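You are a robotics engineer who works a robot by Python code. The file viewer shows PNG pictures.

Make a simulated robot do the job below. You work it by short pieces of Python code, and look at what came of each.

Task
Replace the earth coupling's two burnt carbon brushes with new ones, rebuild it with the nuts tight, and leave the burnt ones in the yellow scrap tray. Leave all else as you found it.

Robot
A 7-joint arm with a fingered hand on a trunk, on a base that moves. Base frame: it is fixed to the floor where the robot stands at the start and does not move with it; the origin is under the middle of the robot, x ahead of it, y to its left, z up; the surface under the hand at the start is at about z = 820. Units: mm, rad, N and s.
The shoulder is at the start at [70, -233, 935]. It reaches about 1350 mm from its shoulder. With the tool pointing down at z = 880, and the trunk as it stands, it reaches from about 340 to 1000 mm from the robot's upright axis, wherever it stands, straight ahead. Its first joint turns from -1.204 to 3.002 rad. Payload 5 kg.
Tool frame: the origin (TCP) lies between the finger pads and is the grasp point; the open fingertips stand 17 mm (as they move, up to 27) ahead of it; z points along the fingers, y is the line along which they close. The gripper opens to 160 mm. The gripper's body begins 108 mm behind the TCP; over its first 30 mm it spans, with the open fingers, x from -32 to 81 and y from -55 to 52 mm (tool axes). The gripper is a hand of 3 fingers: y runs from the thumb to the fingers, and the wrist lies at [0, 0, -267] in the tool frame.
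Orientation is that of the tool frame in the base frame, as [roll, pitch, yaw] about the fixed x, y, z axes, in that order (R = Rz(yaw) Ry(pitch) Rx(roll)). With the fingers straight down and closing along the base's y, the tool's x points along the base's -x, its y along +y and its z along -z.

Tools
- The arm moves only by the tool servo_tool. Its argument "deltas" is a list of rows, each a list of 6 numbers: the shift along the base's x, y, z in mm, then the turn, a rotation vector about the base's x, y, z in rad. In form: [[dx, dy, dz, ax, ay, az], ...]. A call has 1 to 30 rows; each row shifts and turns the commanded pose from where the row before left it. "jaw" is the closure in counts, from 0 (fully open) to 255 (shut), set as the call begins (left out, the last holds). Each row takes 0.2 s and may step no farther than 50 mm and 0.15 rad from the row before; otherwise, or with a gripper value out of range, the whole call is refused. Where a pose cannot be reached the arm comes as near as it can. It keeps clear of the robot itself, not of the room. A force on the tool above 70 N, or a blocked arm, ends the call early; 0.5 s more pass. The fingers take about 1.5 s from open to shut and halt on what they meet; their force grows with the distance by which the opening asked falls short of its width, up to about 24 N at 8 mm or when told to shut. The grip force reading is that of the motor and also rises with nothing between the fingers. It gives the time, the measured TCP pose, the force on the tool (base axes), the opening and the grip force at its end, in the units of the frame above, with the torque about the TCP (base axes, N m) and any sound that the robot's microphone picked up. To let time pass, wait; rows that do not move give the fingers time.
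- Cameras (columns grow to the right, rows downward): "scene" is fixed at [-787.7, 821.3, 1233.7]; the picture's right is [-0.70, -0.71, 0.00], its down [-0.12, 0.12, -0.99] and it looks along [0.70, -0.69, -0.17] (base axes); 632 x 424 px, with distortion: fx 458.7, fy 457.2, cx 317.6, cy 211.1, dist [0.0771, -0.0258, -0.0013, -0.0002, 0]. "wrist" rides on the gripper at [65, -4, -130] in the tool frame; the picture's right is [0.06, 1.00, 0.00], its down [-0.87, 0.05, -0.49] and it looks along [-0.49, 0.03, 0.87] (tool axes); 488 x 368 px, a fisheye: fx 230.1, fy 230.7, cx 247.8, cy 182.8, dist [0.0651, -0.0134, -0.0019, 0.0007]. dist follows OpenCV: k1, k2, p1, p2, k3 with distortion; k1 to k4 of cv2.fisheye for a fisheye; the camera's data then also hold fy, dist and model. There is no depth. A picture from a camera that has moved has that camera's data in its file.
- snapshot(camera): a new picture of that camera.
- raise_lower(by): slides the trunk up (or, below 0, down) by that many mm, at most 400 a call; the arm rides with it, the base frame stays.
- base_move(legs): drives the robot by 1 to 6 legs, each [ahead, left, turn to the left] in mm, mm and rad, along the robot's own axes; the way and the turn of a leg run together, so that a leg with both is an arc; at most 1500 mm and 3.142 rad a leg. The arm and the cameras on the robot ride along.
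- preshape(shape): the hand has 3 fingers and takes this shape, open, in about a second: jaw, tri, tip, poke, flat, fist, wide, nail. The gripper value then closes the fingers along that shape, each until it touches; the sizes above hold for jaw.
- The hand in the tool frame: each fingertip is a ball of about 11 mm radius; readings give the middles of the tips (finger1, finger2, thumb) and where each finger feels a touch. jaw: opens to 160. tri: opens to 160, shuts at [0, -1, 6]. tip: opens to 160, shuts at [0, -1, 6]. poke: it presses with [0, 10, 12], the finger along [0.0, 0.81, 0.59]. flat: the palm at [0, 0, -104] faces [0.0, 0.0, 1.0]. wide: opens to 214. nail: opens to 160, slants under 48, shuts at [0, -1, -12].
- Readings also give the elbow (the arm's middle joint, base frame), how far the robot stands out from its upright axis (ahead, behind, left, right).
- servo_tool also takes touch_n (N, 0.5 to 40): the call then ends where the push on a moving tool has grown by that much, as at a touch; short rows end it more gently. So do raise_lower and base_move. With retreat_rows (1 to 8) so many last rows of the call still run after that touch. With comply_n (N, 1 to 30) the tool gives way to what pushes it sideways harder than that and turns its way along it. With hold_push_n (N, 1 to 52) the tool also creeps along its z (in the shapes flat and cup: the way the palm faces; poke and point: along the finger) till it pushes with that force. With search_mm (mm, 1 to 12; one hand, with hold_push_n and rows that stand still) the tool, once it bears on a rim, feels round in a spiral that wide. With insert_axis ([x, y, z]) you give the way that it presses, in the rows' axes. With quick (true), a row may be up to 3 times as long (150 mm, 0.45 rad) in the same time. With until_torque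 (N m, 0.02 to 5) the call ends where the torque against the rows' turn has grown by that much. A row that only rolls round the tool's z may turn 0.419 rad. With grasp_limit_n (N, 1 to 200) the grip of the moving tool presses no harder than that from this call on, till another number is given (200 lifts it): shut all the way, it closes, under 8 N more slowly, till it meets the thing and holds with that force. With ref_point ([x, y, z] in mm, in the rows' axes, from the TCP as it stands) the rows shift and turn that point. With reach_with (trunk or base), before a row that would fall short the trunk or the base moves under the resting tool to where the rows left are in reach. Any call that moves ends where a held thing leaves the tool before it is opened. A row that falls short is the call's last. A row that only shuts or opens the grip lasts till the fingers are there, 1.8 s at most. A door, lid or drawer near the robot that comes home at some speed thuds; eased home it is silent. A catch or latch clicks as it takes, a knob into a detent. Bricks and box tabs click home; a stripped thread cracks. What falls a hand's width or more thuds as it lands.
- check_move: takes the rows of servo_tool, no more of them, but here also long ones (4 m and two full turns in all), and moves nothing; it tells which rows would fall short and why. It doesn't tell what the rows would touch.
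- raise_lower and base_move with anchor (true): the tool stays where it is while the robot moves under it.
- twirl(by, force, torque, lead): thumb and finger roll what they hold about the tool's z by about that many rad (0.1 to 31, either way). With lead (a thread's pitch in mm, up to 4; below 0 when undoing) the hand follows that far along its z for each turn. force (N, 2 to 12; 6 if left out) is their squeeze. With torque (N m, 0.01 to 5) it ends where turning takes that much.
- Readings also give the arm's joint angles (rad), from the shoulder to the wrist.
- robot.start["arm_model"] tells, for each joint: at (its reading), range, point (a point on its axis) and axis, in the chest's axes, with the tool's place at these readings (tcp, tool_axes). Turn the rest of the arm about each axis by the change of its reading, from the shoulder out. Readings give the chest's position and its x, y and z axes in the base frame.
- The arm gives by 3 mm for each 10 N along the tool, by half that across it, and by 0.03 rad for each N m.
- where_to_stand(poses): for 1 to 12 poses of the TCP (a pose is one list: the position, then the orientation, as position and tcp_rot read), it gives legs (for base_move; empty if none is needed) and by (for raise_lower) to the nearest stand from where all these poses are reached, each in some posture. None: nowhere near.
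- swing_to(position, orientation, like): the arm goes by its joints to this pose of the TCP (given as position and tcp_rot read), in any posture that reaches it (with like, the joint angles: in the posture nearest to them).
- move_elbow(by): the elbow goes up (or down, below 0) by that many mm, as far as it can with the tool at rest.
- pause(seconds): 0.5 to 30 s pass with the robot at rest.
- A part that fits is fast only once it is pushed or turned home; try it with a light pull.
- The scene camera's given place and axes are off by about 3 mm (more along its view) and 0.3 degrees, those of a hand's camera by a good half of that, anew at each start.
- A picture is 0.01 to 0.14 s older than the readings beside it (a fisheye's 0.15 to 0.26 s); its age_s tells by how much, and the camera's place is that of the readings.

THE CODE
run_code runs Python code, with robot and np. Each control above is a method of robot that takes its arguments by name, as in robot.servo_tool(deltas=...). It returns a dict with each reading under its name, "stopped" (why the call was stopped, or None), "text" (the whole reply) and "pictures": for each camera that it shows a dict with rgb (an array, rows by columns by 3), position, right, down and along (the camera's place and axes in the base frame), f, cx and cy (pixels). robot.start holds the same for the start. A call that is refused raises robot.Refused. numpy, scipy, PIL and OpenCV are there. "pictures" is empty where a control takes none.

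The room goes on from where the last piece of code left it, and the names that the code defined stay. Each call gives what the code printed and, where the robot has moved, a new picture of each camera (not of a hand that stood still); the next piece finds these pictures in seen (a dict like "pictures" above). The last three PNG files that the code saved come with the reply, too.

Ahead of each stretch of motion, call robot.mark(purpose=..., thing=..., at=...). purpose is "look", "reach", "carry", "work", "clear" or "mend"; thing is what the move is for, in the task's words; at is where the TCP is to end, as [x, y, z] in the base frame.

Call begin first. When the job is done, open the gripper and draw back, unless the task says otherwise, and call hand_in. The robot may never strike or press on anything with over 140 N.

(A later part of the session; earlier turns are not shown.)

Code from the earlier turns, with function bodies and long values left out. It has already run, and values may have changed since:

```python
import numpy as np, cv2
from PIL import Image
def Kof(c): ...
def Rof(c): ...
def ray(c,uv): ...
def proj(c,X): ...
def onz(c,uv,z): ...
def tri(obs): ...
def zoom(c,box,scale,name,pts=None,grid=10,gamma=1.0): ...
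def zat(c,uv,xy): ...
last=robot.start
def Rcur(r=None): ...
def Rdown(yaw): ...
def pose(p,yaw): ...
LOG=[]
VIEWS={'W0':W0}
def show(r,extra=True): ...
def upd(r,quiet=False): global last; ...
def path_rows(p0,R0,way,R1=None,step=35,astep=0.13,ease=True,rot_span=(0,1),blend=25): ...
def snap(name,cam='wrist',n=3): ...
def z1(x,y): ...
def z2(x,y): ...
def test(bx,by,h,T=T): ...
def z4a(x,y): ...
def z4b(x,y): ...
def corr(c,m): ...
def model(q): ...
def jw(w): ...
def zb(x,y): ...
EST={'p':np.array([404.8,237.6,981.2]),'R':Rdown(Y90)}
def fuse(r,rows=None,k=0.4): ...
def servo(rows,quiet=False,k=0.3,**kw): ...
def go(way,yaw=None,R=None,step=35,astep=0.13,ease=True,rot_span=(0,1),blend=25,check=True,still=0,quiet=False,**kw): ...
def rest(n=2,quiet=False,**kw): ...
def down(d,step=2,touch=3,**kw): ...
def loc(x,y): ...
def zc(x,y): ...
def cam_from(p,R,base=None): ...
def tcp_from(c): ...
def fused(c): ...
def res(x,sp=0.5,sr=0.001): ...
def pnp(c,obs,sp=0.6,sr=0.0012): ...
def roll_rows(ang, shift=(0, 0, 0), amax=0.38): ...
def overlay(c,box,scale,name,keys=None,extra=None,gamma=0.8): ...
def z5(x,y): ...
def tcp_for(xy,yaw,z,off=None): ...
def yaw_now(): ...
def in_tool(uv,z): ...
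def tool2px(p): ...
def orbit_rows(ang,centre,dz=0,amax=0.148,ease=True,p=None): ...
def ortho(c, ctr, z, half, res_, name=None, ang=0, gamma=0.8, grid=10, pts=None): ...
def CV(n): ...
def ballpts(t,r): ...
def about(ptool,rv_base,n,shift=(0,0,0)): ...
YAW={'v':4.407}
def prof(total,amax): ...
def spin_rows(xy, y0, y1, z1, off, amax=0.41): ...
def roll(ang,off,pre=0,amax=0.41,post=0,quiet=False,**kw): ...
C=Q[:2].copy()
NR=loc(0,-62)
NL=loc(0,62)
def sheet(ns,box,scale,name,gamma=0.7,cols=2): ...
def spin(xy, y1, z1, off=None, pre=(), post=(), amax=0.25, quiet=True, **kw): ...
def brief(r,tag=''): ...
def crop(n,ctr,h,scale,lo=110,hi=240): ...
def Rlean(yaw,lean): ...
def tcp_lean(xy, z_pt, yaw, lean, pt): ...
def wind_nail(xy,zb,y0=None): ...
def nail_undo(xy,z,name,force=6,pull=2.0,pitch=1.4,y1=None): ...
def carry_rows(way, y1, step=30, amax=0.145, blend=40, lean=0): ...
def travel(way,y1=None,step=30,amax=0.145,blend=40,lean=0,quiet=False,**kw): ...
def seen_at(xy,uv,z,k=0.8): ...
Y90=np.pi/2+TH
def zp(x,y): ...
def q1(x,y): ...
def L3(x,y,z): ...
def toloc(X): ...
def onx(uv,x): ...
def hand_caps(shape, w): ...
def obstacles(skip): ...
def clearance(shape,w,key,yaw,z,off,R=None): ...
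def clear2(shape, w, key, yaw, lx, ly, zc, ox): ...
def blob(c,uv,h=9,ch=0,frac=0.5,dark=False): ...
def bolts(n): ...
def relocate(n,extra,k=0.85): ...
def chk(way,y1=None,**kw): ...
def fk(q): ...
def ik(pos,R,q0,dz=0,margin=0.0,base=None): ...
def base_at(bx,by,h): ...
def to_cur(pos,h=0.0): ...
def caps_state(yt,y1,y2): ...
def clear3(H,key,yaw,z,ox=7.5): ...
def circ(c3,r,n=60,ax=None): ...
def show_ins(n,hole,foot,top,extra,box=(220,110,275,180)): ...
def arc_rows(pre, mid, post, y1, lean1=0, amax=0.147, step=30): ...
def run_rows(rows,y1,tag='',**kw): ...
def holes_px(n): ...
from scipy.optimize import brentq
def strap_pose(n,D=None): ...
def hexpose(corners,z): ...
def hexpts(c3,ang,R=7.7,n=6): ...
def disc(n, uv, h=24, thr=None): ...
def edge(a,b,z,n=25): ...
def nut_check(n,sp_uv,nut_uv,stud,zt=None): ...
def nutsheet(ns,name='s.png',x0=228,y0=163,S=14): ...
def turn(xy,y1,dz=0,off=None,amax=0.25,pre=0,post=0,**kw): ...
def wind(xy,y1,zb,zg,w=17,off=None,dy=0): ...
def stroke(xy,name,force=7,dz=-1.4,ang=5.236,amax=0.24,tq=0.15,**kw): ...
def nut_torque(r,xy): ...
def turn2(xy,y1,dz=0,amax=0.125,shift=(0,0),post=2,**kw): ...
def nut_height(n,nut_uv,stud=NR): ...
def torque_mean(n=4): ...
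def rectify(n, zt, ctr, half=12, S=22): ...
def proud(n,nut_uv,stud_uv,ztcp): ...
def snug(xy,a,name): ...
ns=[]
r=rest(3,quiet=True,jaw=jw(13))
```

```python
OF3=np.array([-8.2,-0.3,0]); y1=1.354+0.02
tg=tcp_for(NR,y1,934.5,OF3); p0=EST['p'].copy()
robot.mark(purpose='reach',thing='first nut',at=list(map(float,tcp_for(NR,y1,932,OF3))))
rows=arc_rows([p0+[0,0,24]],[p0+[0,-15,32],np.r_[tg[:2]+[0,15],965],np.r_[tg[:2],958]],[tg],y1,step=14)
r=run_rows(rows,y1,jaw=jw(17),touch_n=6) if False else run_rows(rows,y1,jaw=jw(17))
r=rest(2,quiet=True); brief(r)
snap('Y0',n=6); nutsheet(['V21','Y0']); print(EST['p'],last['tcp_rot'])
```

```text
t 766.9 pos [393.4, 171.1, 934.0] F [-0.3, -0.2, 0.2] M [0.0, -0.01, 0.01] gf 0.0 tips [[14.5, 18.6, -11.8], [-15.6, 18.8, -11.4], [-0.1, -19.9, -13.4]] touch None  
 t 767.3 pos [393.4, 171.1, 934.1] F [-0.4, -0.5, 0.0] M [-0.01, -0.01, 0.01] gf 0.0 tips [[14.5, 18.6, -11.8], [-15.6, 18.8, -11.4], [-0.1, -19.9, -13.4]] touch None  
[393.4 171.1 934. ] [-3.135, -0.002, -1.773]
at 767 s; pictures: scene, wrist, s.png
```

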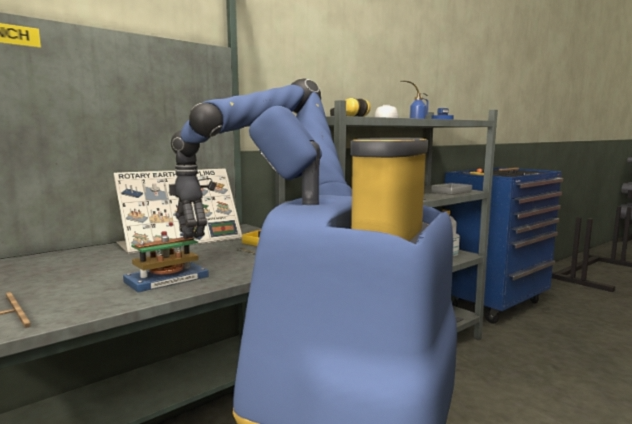

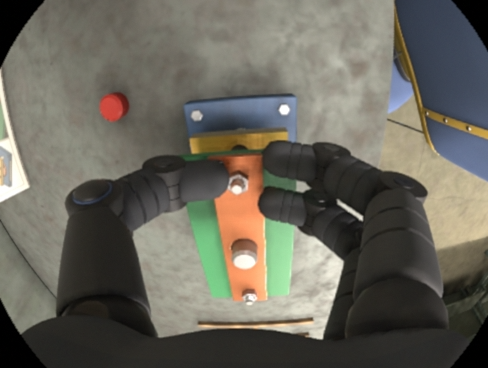

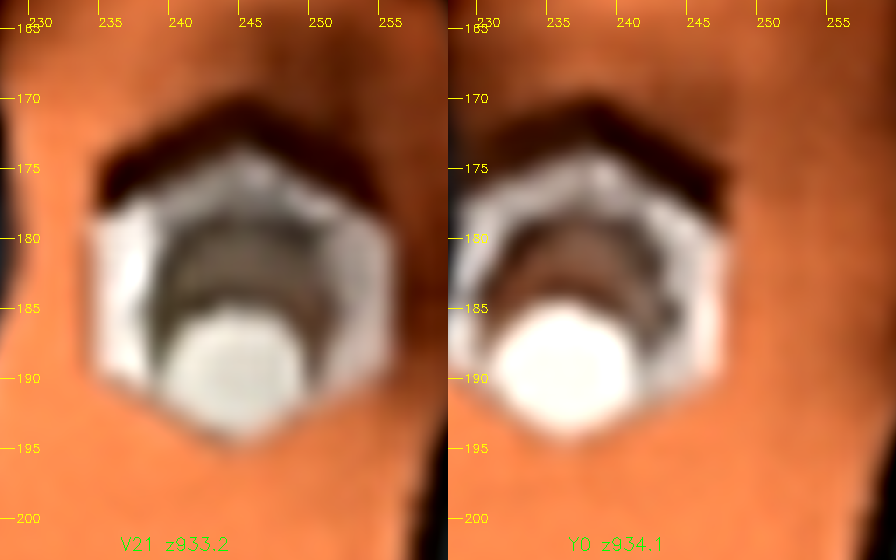

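```python
robot.mark(purpose='work',thing='first nut',at=list(map(float,tcp_for(NR,0.8,932,OF3))))
pt=in_tool((237.2,184.0),-5.4); print(pt)
d=EST['R'].apply([pt[0]+8.2,pt[1]+0.2,0])
r=servo([[d[0]*0.6,d[1]*0.6,-0.8,0,0,0],[d[0]*0.4,d[1]*0.4,-1.3,0,0,0],[0]*6],True); brief(r)
snap('Y1',n=5); nutsheet(['X17','Y1']); print(EST['p'],last['tcp_rot'])
```

```text
[-7.8 -4.2 -5.4]
 t 768.2 pos [396.5, 170.5, 931.9] F [-0.1, 0.6, 0.6] M [0.02, -0.01, 0.02] gf 0.0 tips [[14.5, 18.6, -11.8], [-15.6, 18.8, -11.4], [-0.1, -19.9, -13.4]] touch None  
[397.  170.1 931.9] [-3.135, -0.002, -1.772]
at 768 s; pictures: scene, wrist, s.png
```

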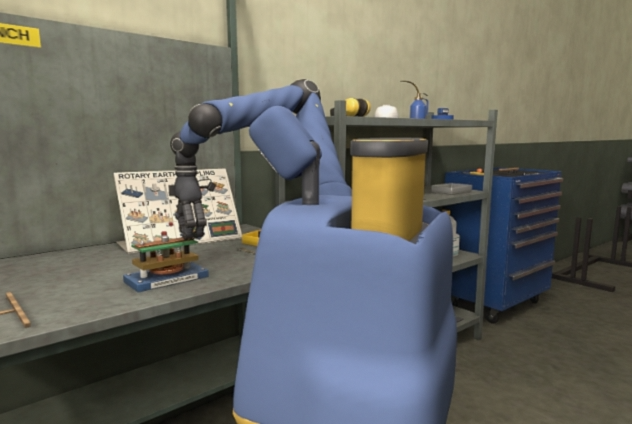

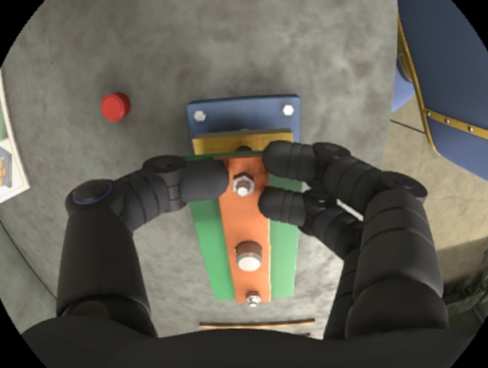

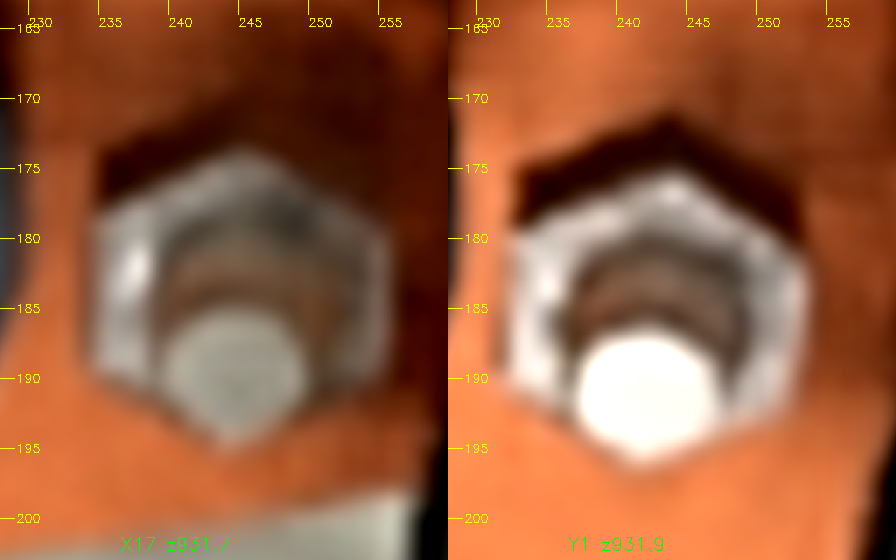

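```python
OFN=np.array([-7.8,-0.4,0])
r=rest(5,quiet=True,jaw=255,grasp_limit_n=200); brief(r,'pinch'); print(nut_torque(r,NR))
t=r.get('touch'); assert t and t[1] and t[2]
snap('Y2',n=4)
r=turn2(NR,YAW['v']-0.2,amax=0.05,until_torque=0.35); snap('Y3',n=4)
nutsheet(['Y2','Y3']); print(EST['p'],last['tcp_rot'])
```

```text
pinch t 770.1 pos [398.6, 170.9, 933.6] F [4.0, -0.3, 4.5] M [0.02, 0.0, 0.03] gf 24.3 tips [[15.2, 0.4, -15.0], [-14.9, 13.1, -10.2], [0.2, -13.9, -13.3]] touch [None, [-9.5, 6.8, -1.4], [-5.8, -5.3, -2.0]]  
0.039
yaw 1.17 t 771.5 pos [397.2, 171.1, 933.7] F [3.0, 0.4, 2.4] M [0.02, 0.03, 0.15] gf 24.3 tips [[15.2, 0.4, -15.0], [-14.9, 13.1, -10.2], [0.0, -12.7, -12.1]] touch [None, [-11.3, 7.3, 0.0], [-3.0, -6.7, -2.1]]  
   mean [3.08, -1.12, 3.1] nut torque 0.175
[396.4 170.9 932.8] [-3.138, 0.003, -1.967]
at 772 s; pictures: scene, wrist, s.png
```

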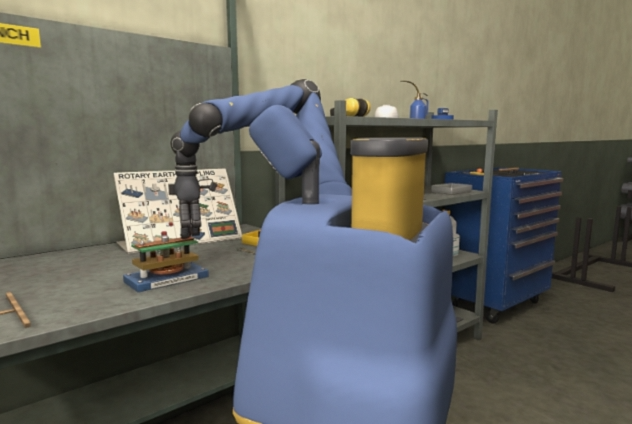

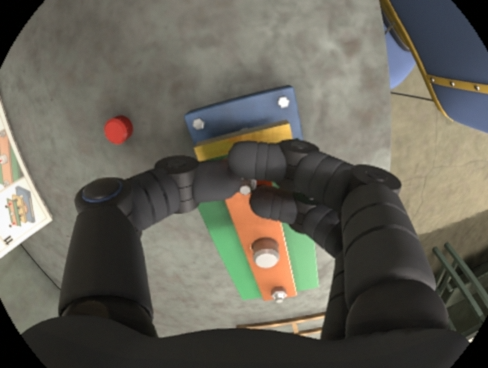

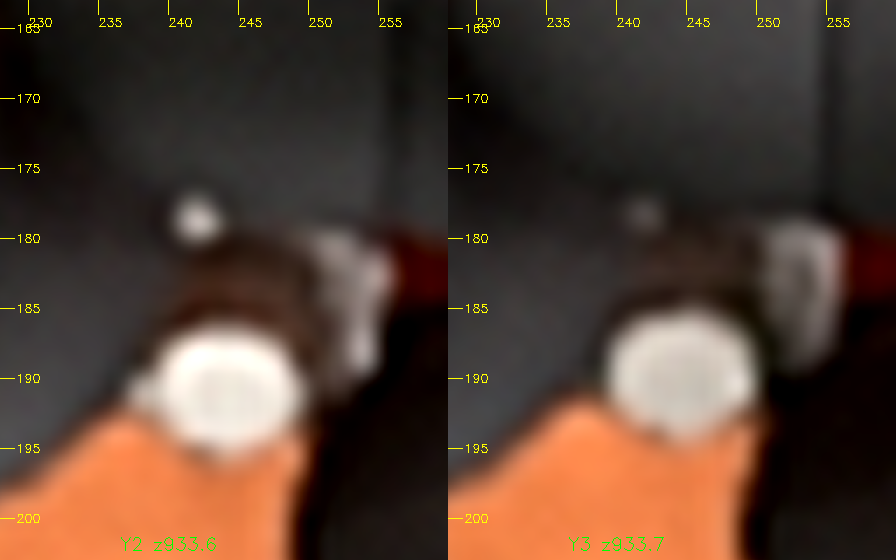

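```python
d=EST['R'].apply([0.5,0,0])
r=turn2(NR,YAW['v']-0.18,dz=-0.4,amax=0.05,shift=(d[0],d[1]),until_torque=0.3); snap('Y4',n=4)
nutsheet(['Y2','Y3','Y4']); print(EST['p'],last['tcp_rot'])
```

```text
yaw 0.99 t 773.0 pos [395.3, 171.2, 933.7] F [2.8, -0.8, 5.6] M [0.04, 0.04, 0.15] gf 24.5 tips [[15.2, 0.4, -15.0], [-14.8, 15.8, -8.8], [-0.4, -13.8, -12.3]] touch [None, [-10.2, 8.1, -0.1], [-4.7, -6.2, -1.6]]  
   mean [3.28, -1.26, 6.34] nut torque 0.177
[395.1 171.2 932.8] [-3.136, 0.001, -2.145]
at 773 s; pictures: scene, wrist, s.png
```

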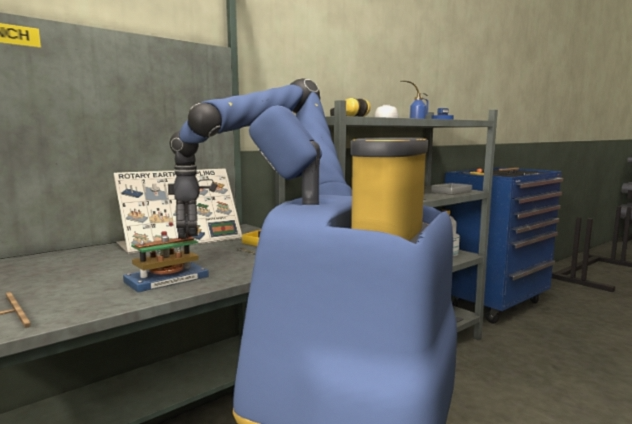

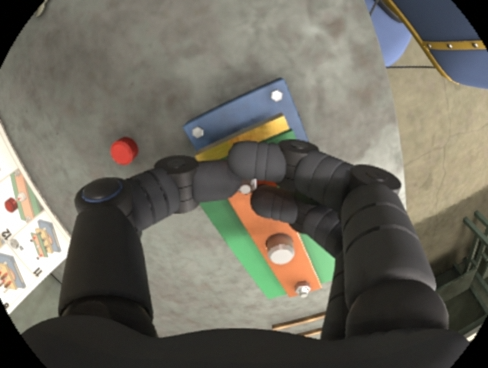

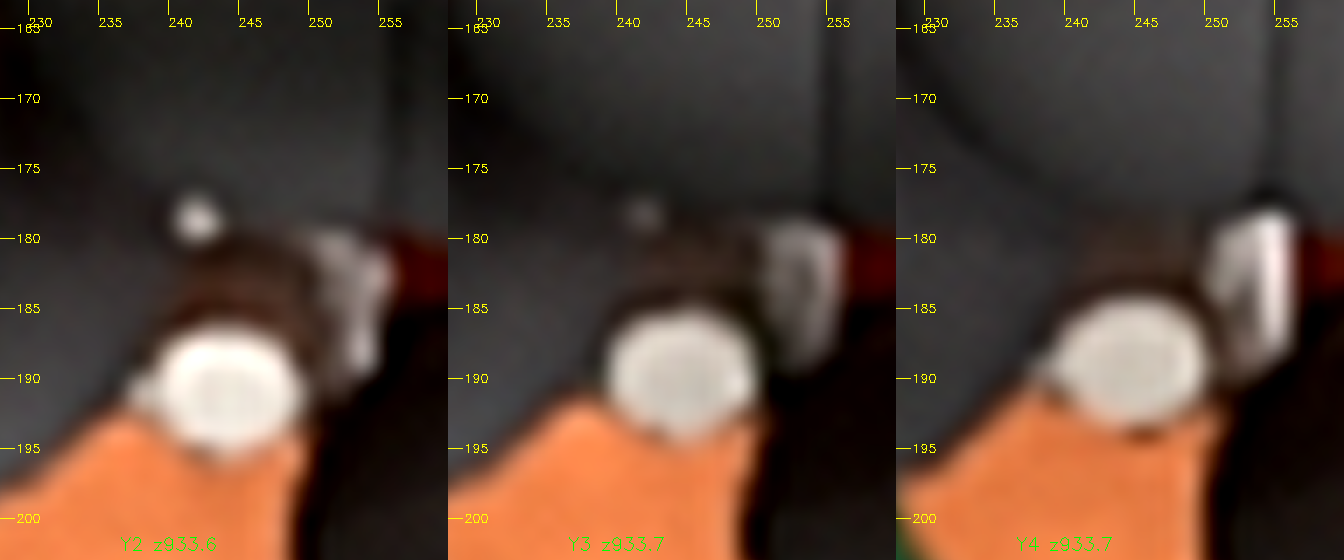

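```python
robot.mark(purpose='clear',thing='first nut',at=list(map(float,EST['p']+[25,-10,45])))
r=rest(3,quiet=True,jaw=jw(18)); brief(r)
snap('Y5',n=6)
Image.fromarray(np.hstack([rectify('V21',-6.3,(245.2,184.3)),rectify('Y5',-6.5,(245.5,183.5))])).save('s.png')
for L in LOG:
    if 'fingertips' in L and L.get('time_s',0)<27: print(L['time_s'],L.get('shape'),L['position'],round((L['tcp_rot'][2]+np.pi),2),'F',L['contact_force'],'gf',L['grip_force'],'w',L['width'],L.get('touch'),(L.get('stopped') or '')[:70], {k:v for k,v in L.items() if 'sound' in k or 'heard' in k}, [l for l in L['text'].split('\n') if 'pop' in l or 'click' in l])
ims=[]
for n in ['A4','B1','B2','B3','B4','B5']:
    zoom(VIEWS[n],(185,115,305,235),4.4,'/tmp/t.bmp',gamma=0.8); im=np.array(Image.open('/tmp/t.bmp')).copy()
    cv2.putText(im,n+' '+str(np.round(VIEWS[n]['tcp'],1)),(60,515),0,0.6,(0,255,0),1); ims.append(im)
Image.fromarray(np.vstack([np.hstack(ims[:3]),np.hstack(ims[3:])])).save('bs.png')
```

```text
t 775.5 pos [396.1, 171.5, 934.1] F [-0.4, -0.3, 1.0] M [-0.02, 0.02, 0.0] gf 0.0 tips [[14.7, 19.1, -12.4], [-14.4, 20.2, -10.9], [0.0, -21.8, -12.8]] touch None  
2.5 jaw [487.3, 235.8, 1051.1] 6.28 F [0.0, -0.2, -0.3] gf 0.0 w 160.1 None  {} []
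3.9 jaw [406.7, 244.6, 1011.7] 0.0 F [0.8, -0.2, 0.2] gf 0.0 w 160.1 None  {} []
7.7 jaw [405.9, 242.0, 1010.2] 6.28 F [0.2, 0.1, -0.2] gf 0.1 w 160.1 None  {} []
11.1 jaw [400.8, 237.8, 984.7] 1.5 F [0.3, -0.2, -0.1] gf 0.1 w 71.5 None  {} []
13.0 jaw [405.5, 238.9, 952.1] 1.5 F [-0.4, -0.7, 0.4] gf 0.0 w 48.8 None  {} []
14.5 jaw [405.6, 237.4, 950.9] 1.5 F [-2.1, 1.0, 0.7] gf 14.0 w 20.2 [[9.6, 11.6, 7.5], [-10.6, 15.6, 7.0], [-2.4, -13.8, 4.8]]  {} []
16.7 jaw [404.4, 236.8, 981.3] 1.5 F [-0.5, 0.1, 0.0] gf 12.6 w 19.6 [[8.3, 11.3, 5.8], [-9.2, 15.2, 5.6], [-2.1, -11.6, 3.9]]  {'heard': 'pop'} ['heard: pop']
20.1 jaw [537.7, 121.0, 847.7] 1.5 F [-0.1, -0.4, 0.3] gf 12.4 w 19.0 [[9.0, 10.9, 6.1], [-9.4, 15.3, 6.3], [-1.8, -13.4, 4.9]]  {} []
22.2 jaw [535.9, 121.0, 838.2] 1.5 F [1.3, -0.3, 1.0] gf 14.5 w 19.0 [[9.7, 10.3, 6.7], [-10.2, 14.9, 7.1], [-1.4, -13.5, 5.2]] stopped in row 8: the force on the tool changed by as much as was aske {} []
23.8 jaw [535.8, 120.9, 838.1] 1.5 F [0.2, -0.4, 1.1] gf 0.1 w 50.6 [[16.3, 32.8, 17.6], [-14.7, 38.8, 19.2], None]  {} []
26.1 jaw [429.9, 164.0, 990.9] 0.98 F [-0.8, -0.1, -0.3] gf 0.0 w 46.1 None  {} []
26.9 nail [429.9, 164.2, 990.8] 0.98 F [-0.7, 0.5, 0.2] gf 0.0 w 159.0 None  {} []
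at 775 s; pictures: scene, wrist, s.png, bs.png
```

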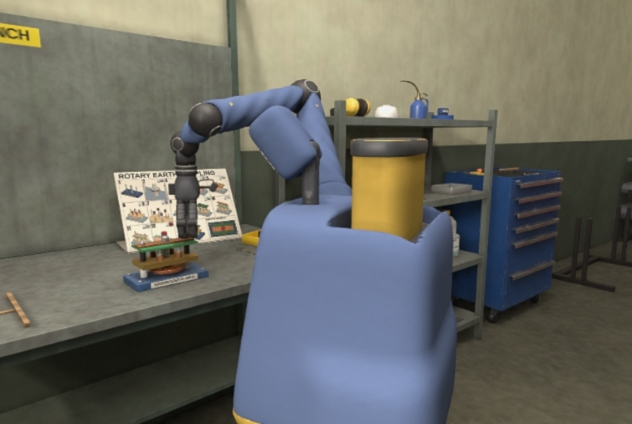

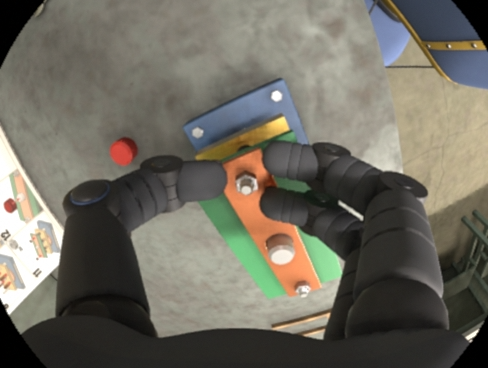

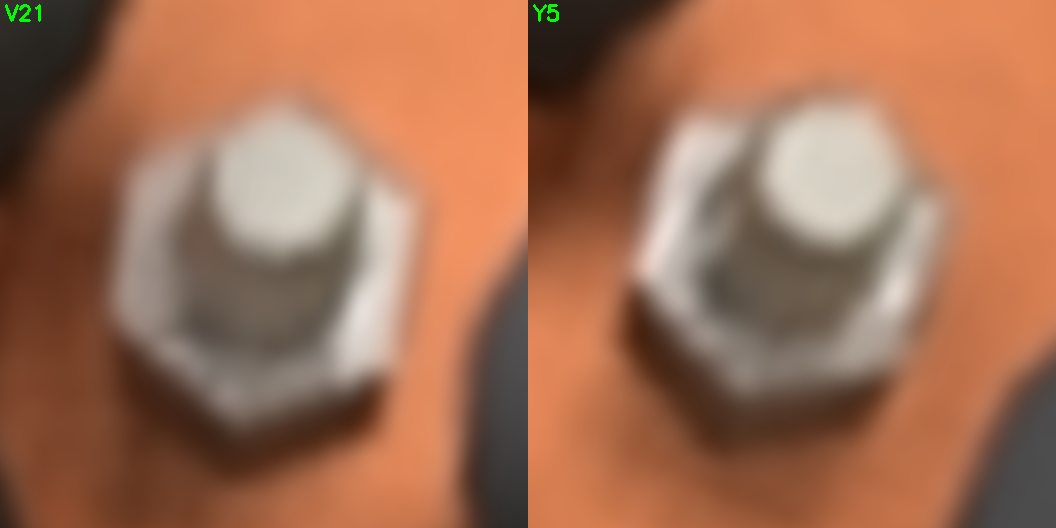

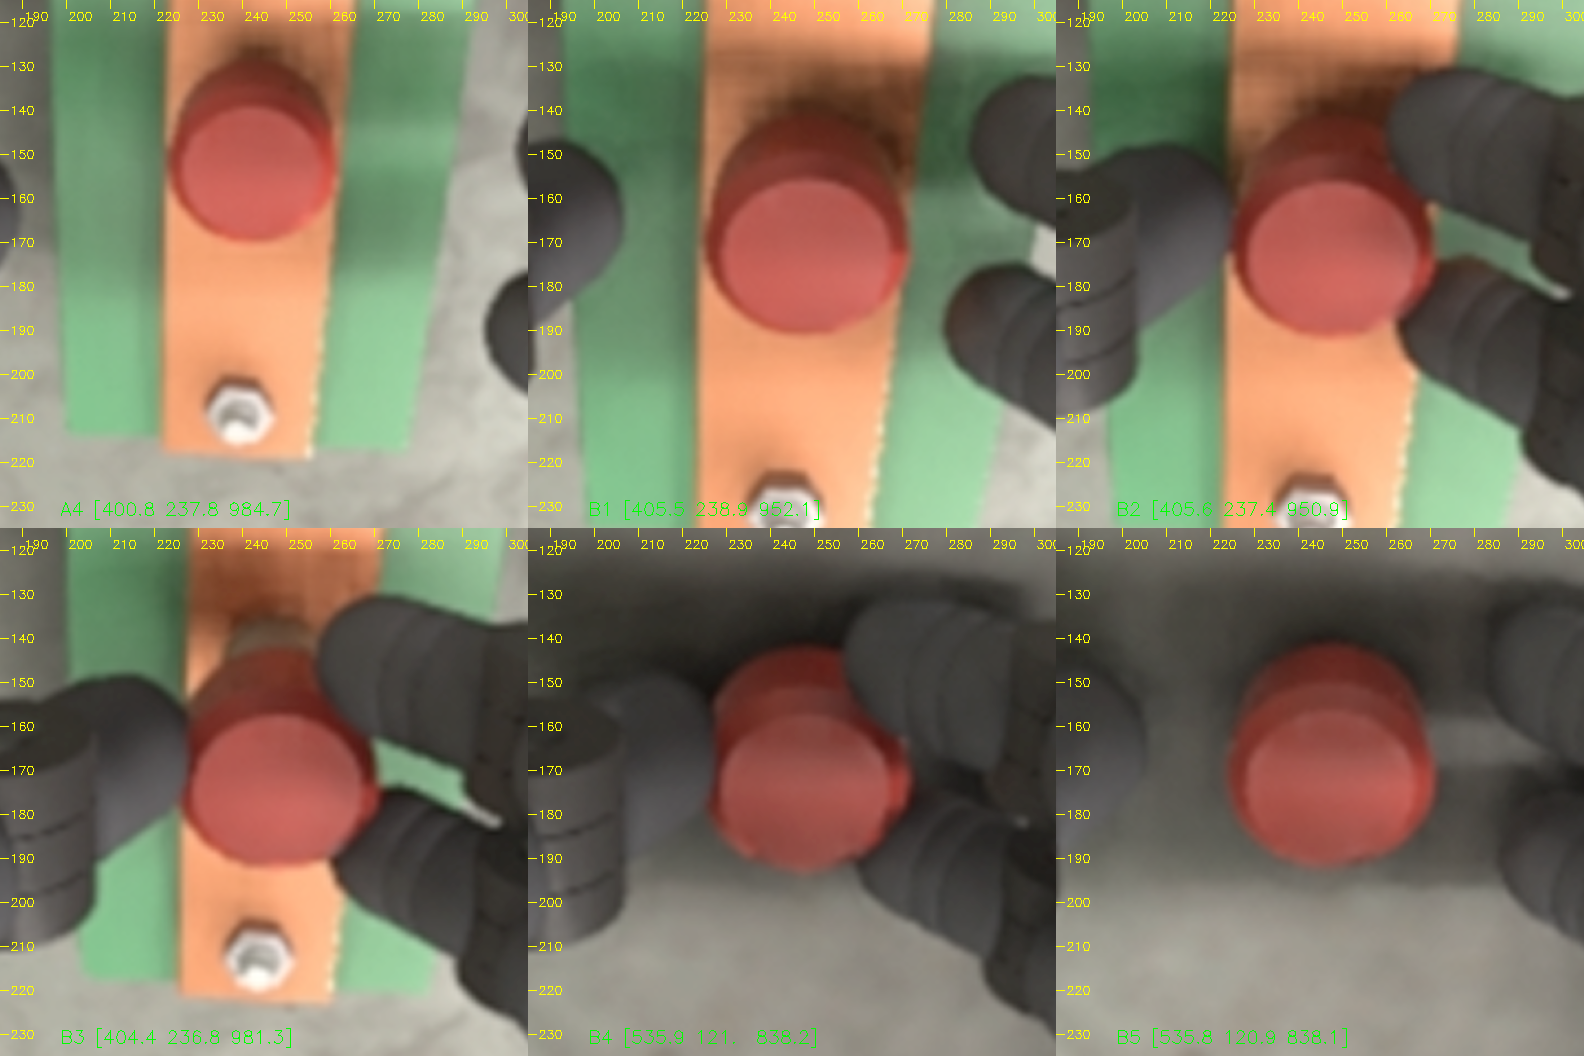

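```python
print(onz(CV('Y5'),[(122.5,153)],840.3))
CAP=np.array([534.6,122.3]); p0=EST['p'].copy()
r=travel([p0+[0,0,24],p0+[25,-10,45]],step=16,blend=10)
r=upd(robot.preshape(shape='jaw'),True)
robot.mark(purpose='reach',thing='red cap',at=[float(CAP[0]),float(CAP[1]),841.])
r=travel([[505,132,965],np.r_[CAP,915],np.r_[CAP,866]],Y90,step=24,blend=20,jaw=jw(48))
r=rest(2,quiet=True); brief(r)
snap('Z0',n=3); zoom(VIEWS['Z0'],(195,115,295,215),8,'s.png',gamma=0.8,pts=tool2px(circ([-0.5,0.5,EST['p'][2]-840.3],12.6,40))); print(EST['p'])
```

```text
[[529.6 124.  840.3]]
travel t 777.2 pos [419.0, 162.6, 977.4] F [-0.4, 0.2, 0.8] M [-0.01, 0.0, 0.0] gf 0.0 tips [[14.7, 19.1, -12.4], [-14.4, 20.2, -10.9], [0.0, -21.8, -12.8]] touch None  
travel t 780.8 pos [530.8, 122.0, 865.4] F [0.0, 0.1, -0.6] M [0.0, 0.02, -0.01] gf 0.1 tips [[15.1, 34.3, 7.0], [-14.9, 34.7, 6.1], [0.4, -36.0, 5.2]] touch None  
 t 781.4 pos [530.8, 122.0, 865.6] F [0.0, -0.5, -0.6] M [0.0, 0.0, -0.02] gf 0.0 tips [[14.9, 34.7, 7.0], [-14.9, 34.7, 6.1], [0.4, -36.0, 5.2]] touch None  
[530.8 122.  865.5]
at 781 s; pictures: scene, wrist, s.png
```

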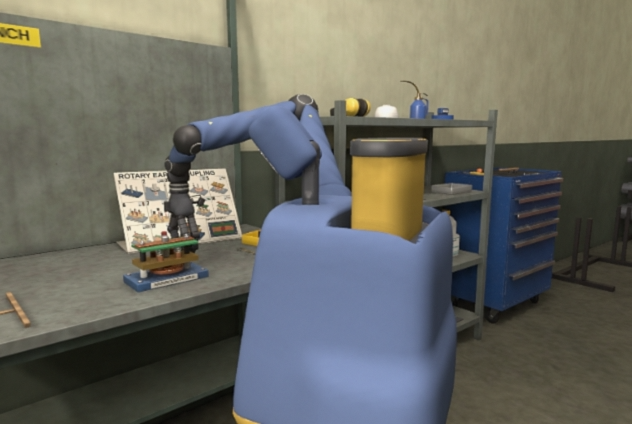

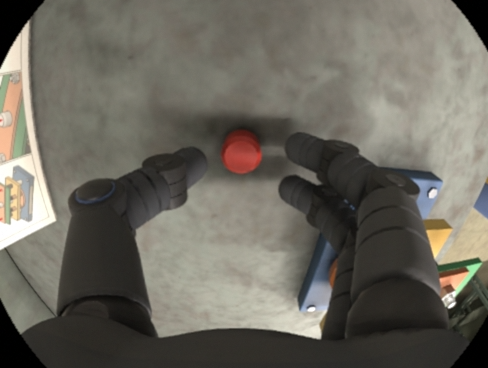

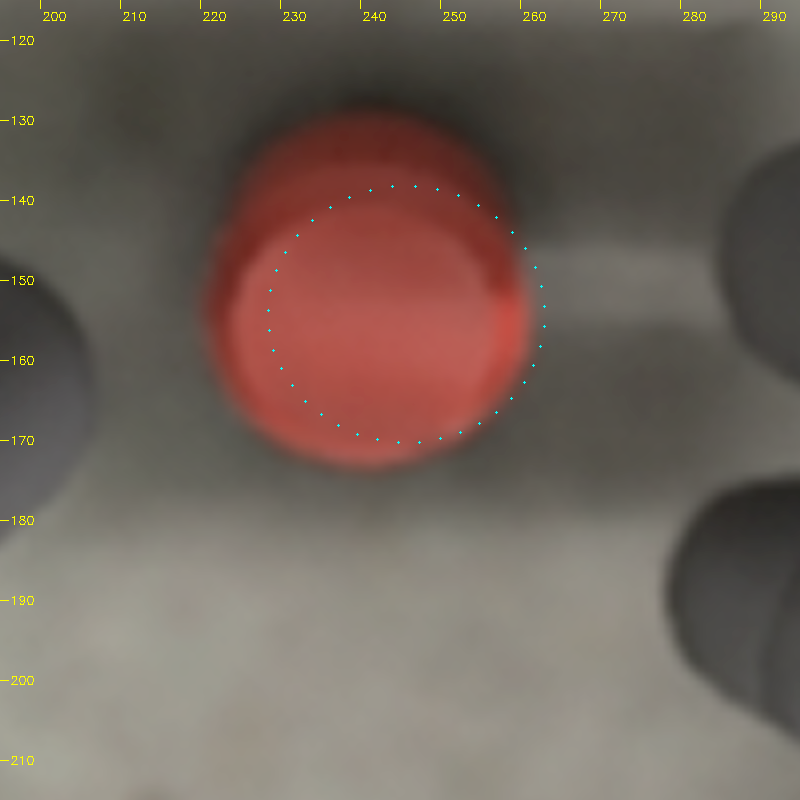

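```python
pt=in_tool((240.6,156.6),EST['p'][2]-840.3); print(pt)
d=EST['R'].apply([pt[0]-0.0,pt[1]-1.6,0]); tg=EST['p']+d; tg[2]=840.5
r=go([np.r_[tg[:2],858],tg],yaw=Y90,step=8,blend=3,still=1,quiet=True,touch_n=4); brief(r)
assert not r['stopped']
snap('Z1',n=2)
r=rest(5,quiet=True,jaw=255,grasp_limit_n=20); brief(r)
snap('Z2',n=3); sheet(['B4','Z1','Z2'],(205,125,295,215),6,'s.png',gamma=0.8,cols=3); print(EST['p'])
```

```text
[-2.2 -3.2 25.2]
 t 782.9 pos [537.7, 124.5, 840.1] F [0.2, 1.3, -0.1] M [-0.02, 0.0, 0.02] gf 0.1 tips [[14.9, 34.7, 7.0], [-14.9, 34.7, 6.1], [0.4, -36.0, 5.2]] touch None  
 t 784.8 pos [537.4, 124.5, 840.4] F [-0.5, 0.9, 0.7] M [0.0, -0.01, -0.01] gf 13.9 tips [[15.6, 21.8, 6.7], [-15.1, 18.7, 6.2], [0.0, -20.3, 5.3]] touch [[11.2, 14.7, 6.6], [-9.8, 12.9, 6.6], [-1.2, -11.8, 5.0]]  
[536.6 124.2 840.4]
at 785 s; pictures: scene, wrist, s.png
```

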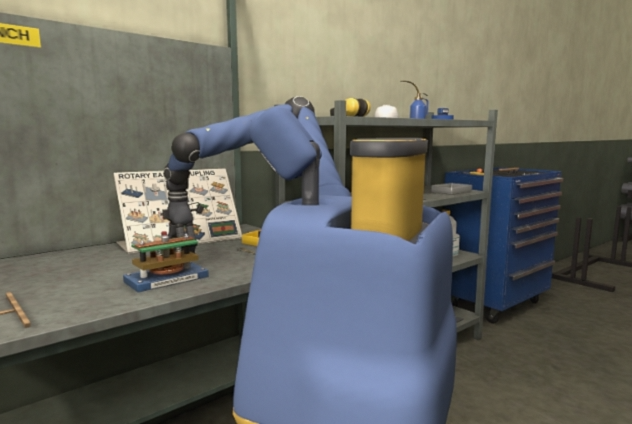

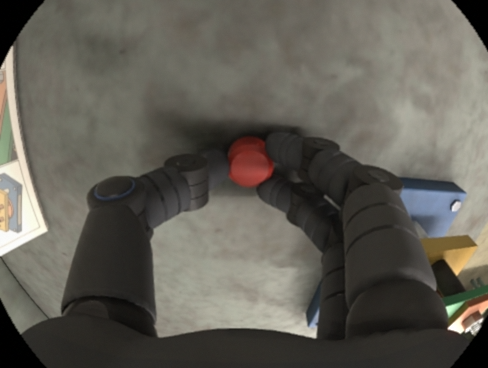

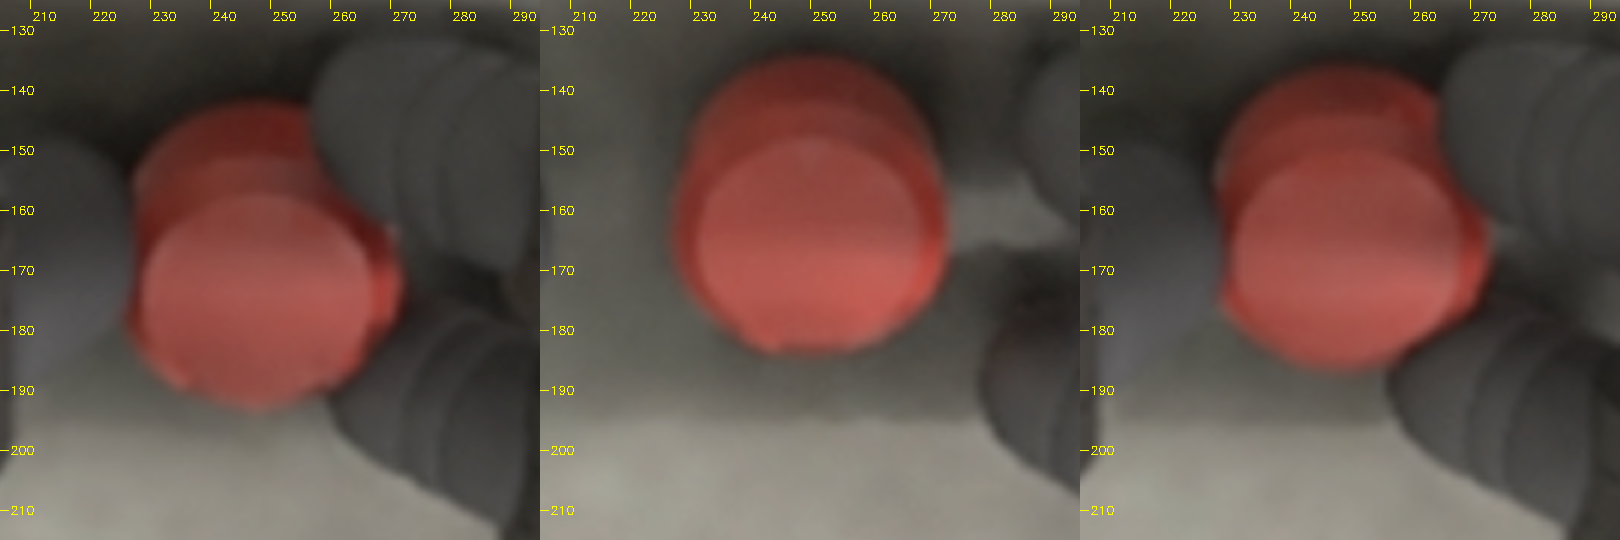

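```python
ct=in_tool((249.3,167.3),0.1); print(ct)
COFF=np.array([ct[0],ct[1],0])
tg=tcp_for(C,Y90,973,COFF); p0=EST['p'].copy()
robot.mark(purpose='carry',thing='red cap',at=list(map(float,tcp_for(C,Y90,953.5,COFF))))
r=travel([p0+[0,0,70],[490,170,985],np.r_[tg[:2]+[10,-8],990],tg],Y90,step=24,blend=18)
r=rest(2,quiet=True); brief(r)
snap('Z3',n=4); zoom(VIEWS['Z3'],(180,15,320,255),4.5,'s.png',gamma=0.8); print(EST['p'])
```

```text
[1.5 2.8 0.1]
travel t 788.7 pos [406.7, 241.0, 972.2] F [0.1, 0.5, 0.2] M [0.02, 0.05, 0.01] gf 13.7 tips [[14.1, 20.9, 7.0], [-15.1, 18.7, 6.2], [0.0, -20.3, 5.3]] touch [[11.3, 14.4, 5.9], [-9.6, 12.9, 6.1], [-0.3, -12.3, 5.1]]  
 t 789.2 pos [407.0, 241.2, 972.3] F [0.6, 0.3, -0.2] M [-0.03, 0.01, -0.01] gf 13.5 tips [[14.1, 20.9, 7.0], [-15.1, 18.7, 6.2], [0.0, -20.3, 5.3]] touch [[10.9, 14.9, 6.3], [-10.3, 12.8, 6.0], [-1.2, -12.2, 4.4]]  
[406.6 241.2 972.5]
at 789 s; pictures: scene, wrist, s.png
```

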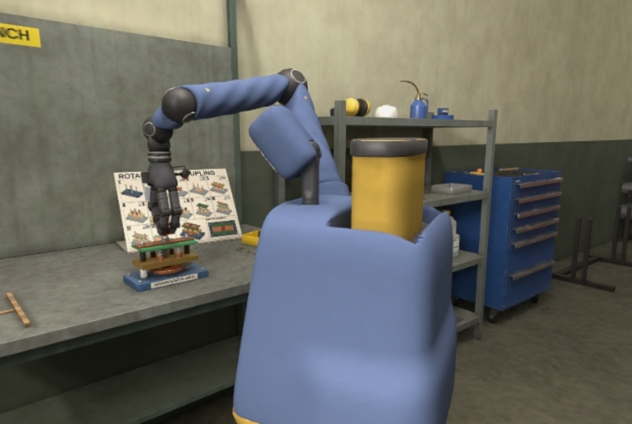

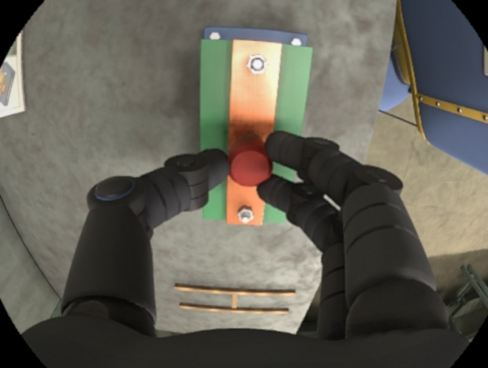

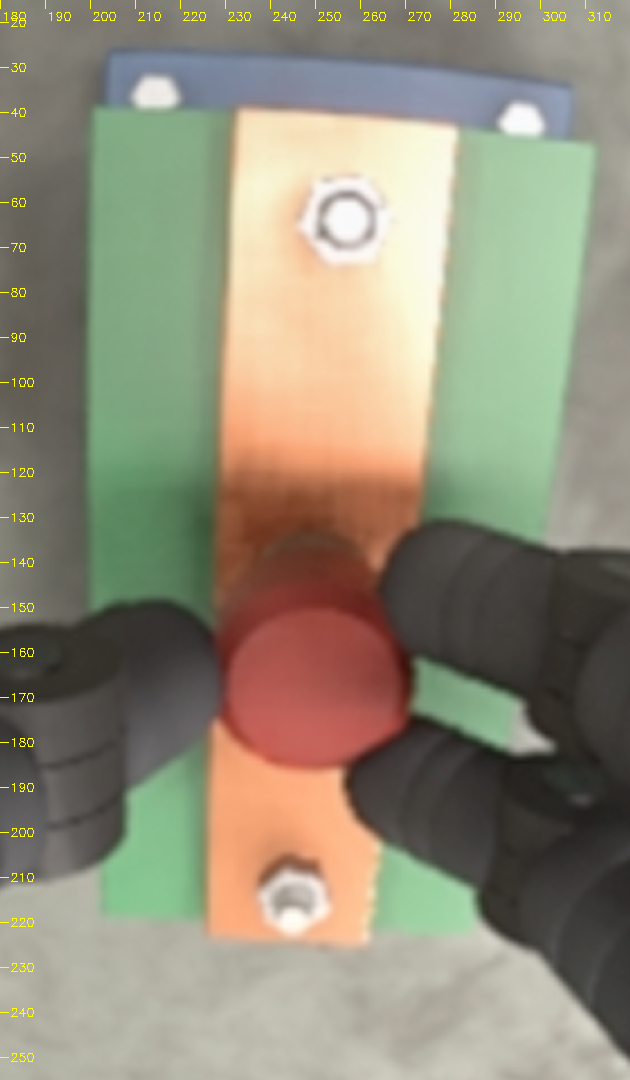

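```python
def mid_studs(uvR,uvL):
    z=brentq(lambda z: np.linalg.norm(in_tool(uvR,z)-in_tool(uvL,z))-123.9,-20,80)
    return (in_tool(uvR,z)+in_tool(uvL,z))/2
m=mid_studs((256.7,64.0),(244.8,219.0)); print(m, 946.6+m[2])
ct=in_tool((248.8,167.1),0.1); print(ct)
pts=np.vstack([tool2px(circ(ct,12.4,40)),tool2px(circ(ct+[0,0,20],14.5,40)),tool2px(circ([m[0],m[1],EST['p'][2]-933.3],11,30))])
zoom(VIEWS['Z3'],(215,125,285,195),13,'s.png',gamma=0.7,pts=pts)
print(EST['R'].apply(np.r_[m[:2]-ct[:2],0]))
```

```text
[ 1.   3.4 27.1] 973.699592764091
[1.6 2.5 0.1]
[-0.9  0.7 -0. ]
at 789 s; pictures: s.png
```

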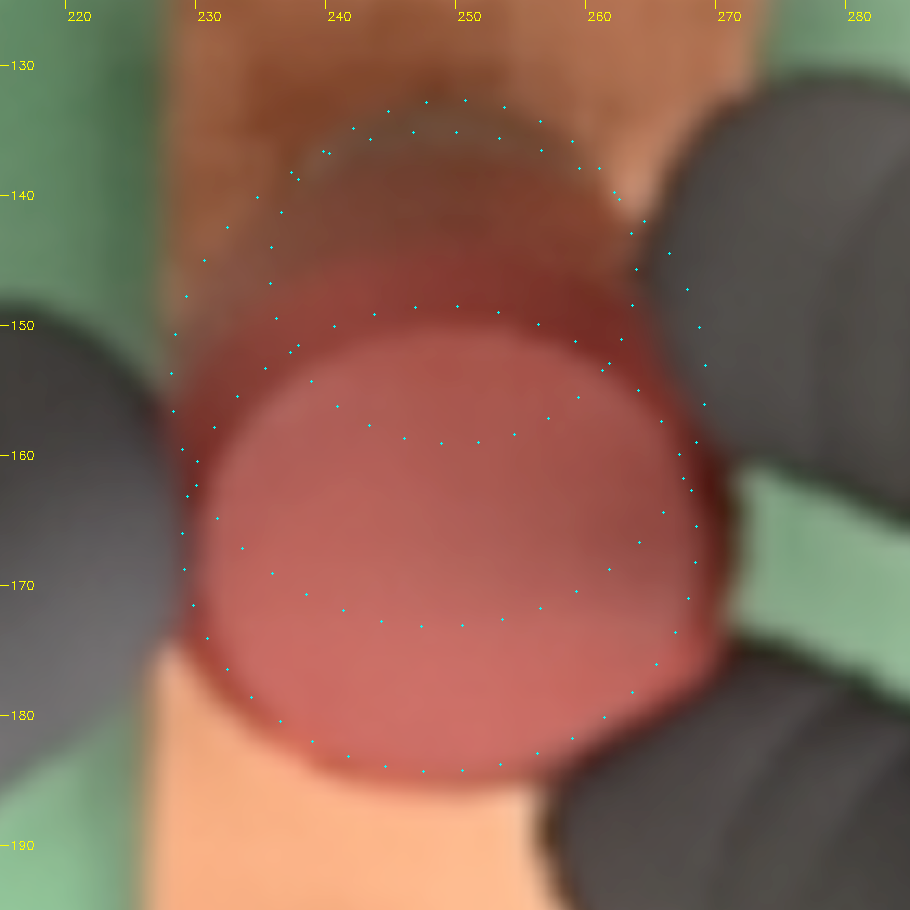

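```python
rows=[[-0.7,0.2,-2,0,0,0]]+[[0,0,-2,0,0,0]]*9
r=servo(rows,True,touch_n=4); brief(r)
r=rest(2,quiet=True); print(r.get('mean force'),r.get('heard'))
snap('Z4',n=4); sheet(['B2','Z4'],(180,15,320,255),4.5,'s.png',gamma=0.8); print(EST['p'])
```

```text
t 791.7 pos [406.9, 241.5, 953.2] F [-2.7, -1.5, 2.1] M [-0.03, 0.04, -0.03] gf 20.2 tips [[15.2, 21.3, 6.3], [-15.1, 18.7, 6.2], [-0.1, -19.8, 3.8]] touch [[10.5, 15.5, 6.4], [-9.8, 13.0, 6.1], [-0.9, -11.9, 4.3]]  
[-1.58, -1.68, 1.73] None
[406.4 241.5 952.9]
at 792 s; pictures: scene, wrist, s.png
```

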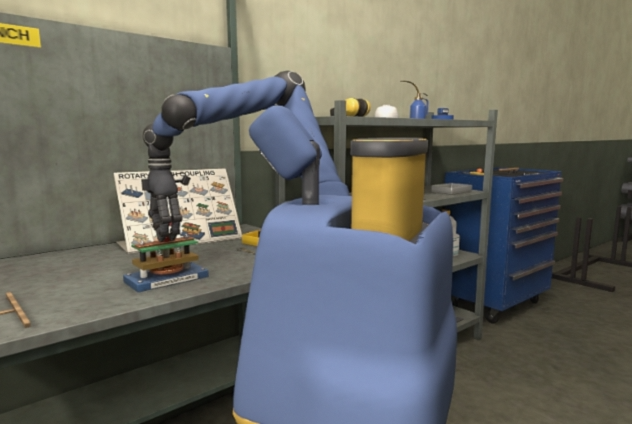

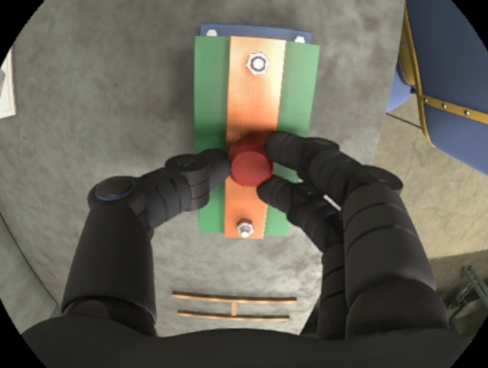

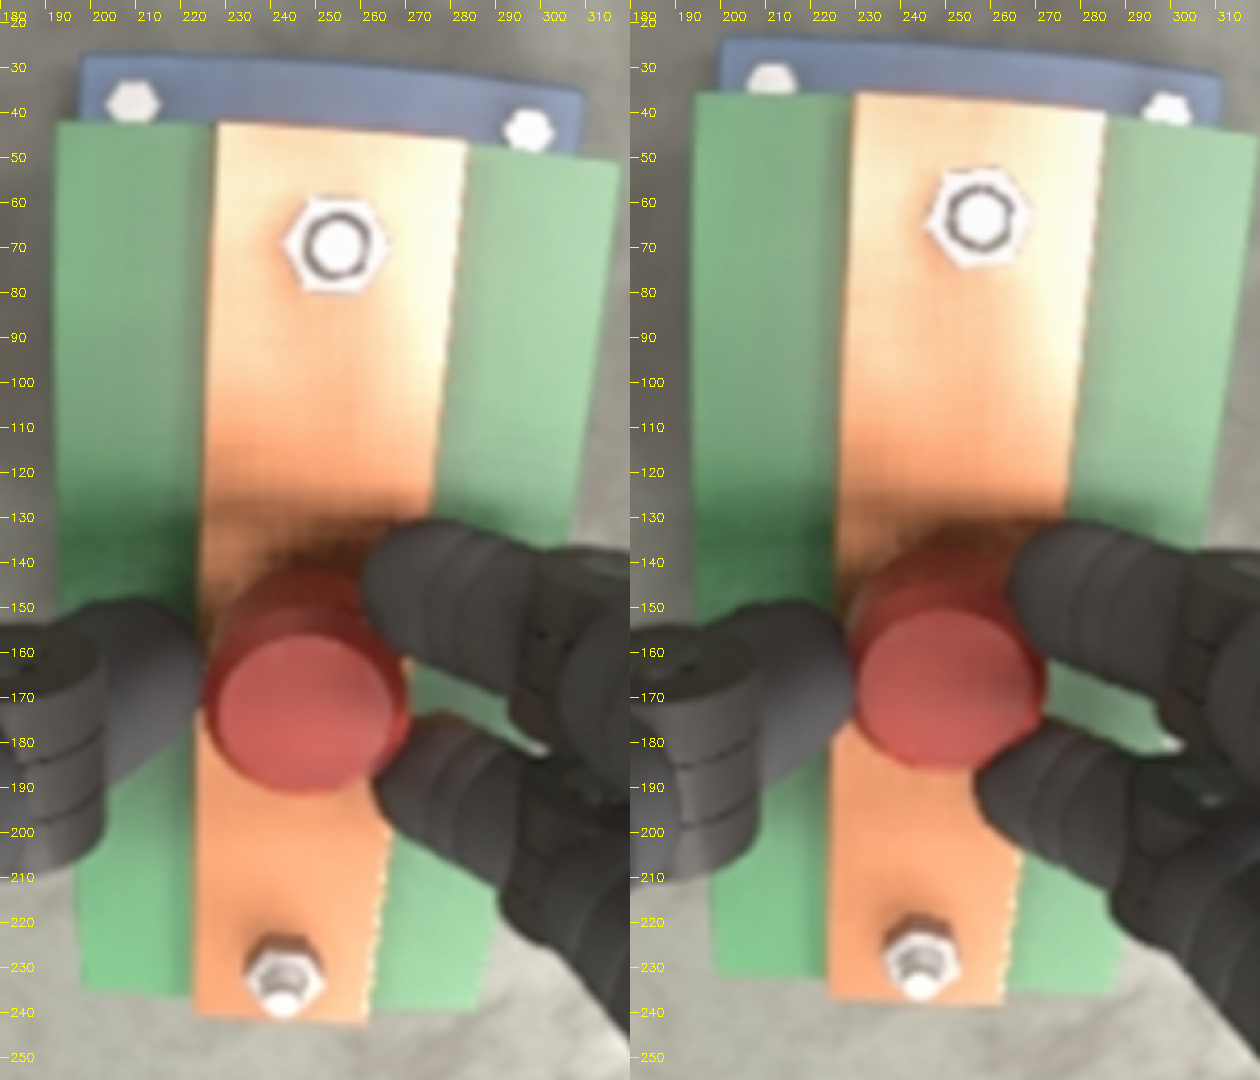

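```python
def cap_h(uvR,uvL,uvC):
    m=mid_studs(uvR,uvL); hs=np.arange(0,20,0.05); e=[abs(tool2px(m-[0,0,h])[0][1]-uvC[1]) for h in hs]
    return 946.6+hs[int(np.argmin(e))]
print('start',cap_h((254.8,69.5),(243,238),(247.8,173.7)),'now',cap_h((257.6,63.6),(244.4,234.3),(249.7,168.3)))
robot.mark(purpose='work',thing='red cap',at=list(map(float,EST['p']-[0,0,2])))
r=servo([[-0.25,-0.2,-0.9,0,0,0]]+[[0,0,-0.9,0,0,0]]*9,True,touch_n=14); brief(r); print(r['text'])
snap('Z5',n=4); sheet(['Z4','Z5'],(180,15,320,255),4.5,'s.png',gamma=0.8); print(EST['p'])
```

```text
start 954.75 now 954.65
 t 794.5 pos [407.0, 241.5, 953.0] F [-1.2, -1.8, 2.5] M [-0.02, 0.02, 0.04] gf 20.1 tips [[15.2, 21.3, 6.3], [-15.1, 18.7, 6.2], [-0.1, -20.5, 3.5]] touch [[11.4, 14.7, 6.4], [-9.8, 13.0, 5.8], [-1.1, -11.1, 4.1]] stopped in row 9: the force on the tool changed by as much as was asked; the commanded pose now lies on the row's line, as far along as the tool got snap
time_s: 794.5
position: [407.0, 241.5, 953.0]
tcp_rot: [-3.14, 0.0, -1.641]
contact_force: [-1.2, -1.8, 2.5]
moment: [-0.02, 0.02, 0.04]
width: 19.7
grip_force: 20.1
shape: jaw
fingertips: [[15.2, 21.3, 6.3], [-15.1, 18.7, 6.2], [-0.1, -20.5, 3.5]]
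touch: [[11.4, 14.7, 6.4], [-9.8, 13.0, 5.8], [-1.1, -11.1, 4.1]]
joint angles: [2.616, 0.489, -1.962, 2.164, -1.157, 0.824, 0.557]
elbow: [388.0, -202.3, 1372.6]
joints allow a turn about the tool's z of: [2.443, -3.665]
trunk travel left (down, up): [-328.0, 612.0]
robot x, y, heading: [-104.5, 98.9, 0.391]
stands out: [599.0, 280.0, 280.0, 560.0]
chest position: [-98.9, 96.6, 937.4]
chest axes: [[0.9246, 0.3809, -0.0027], [-0.3809, 0.9246, 0.0032], [0.0037, -0.0019, 1.0]]
heard: snap
stops so far: 1, the hardest at 75 N
stopped in row 9: the force on the tool changed by as much as was asked; the commanded pose now lies on the row's line, as far along as the tool got
[407.  241.5 953. ]
at 795 s; pictures: scene, wrist, s.png
```

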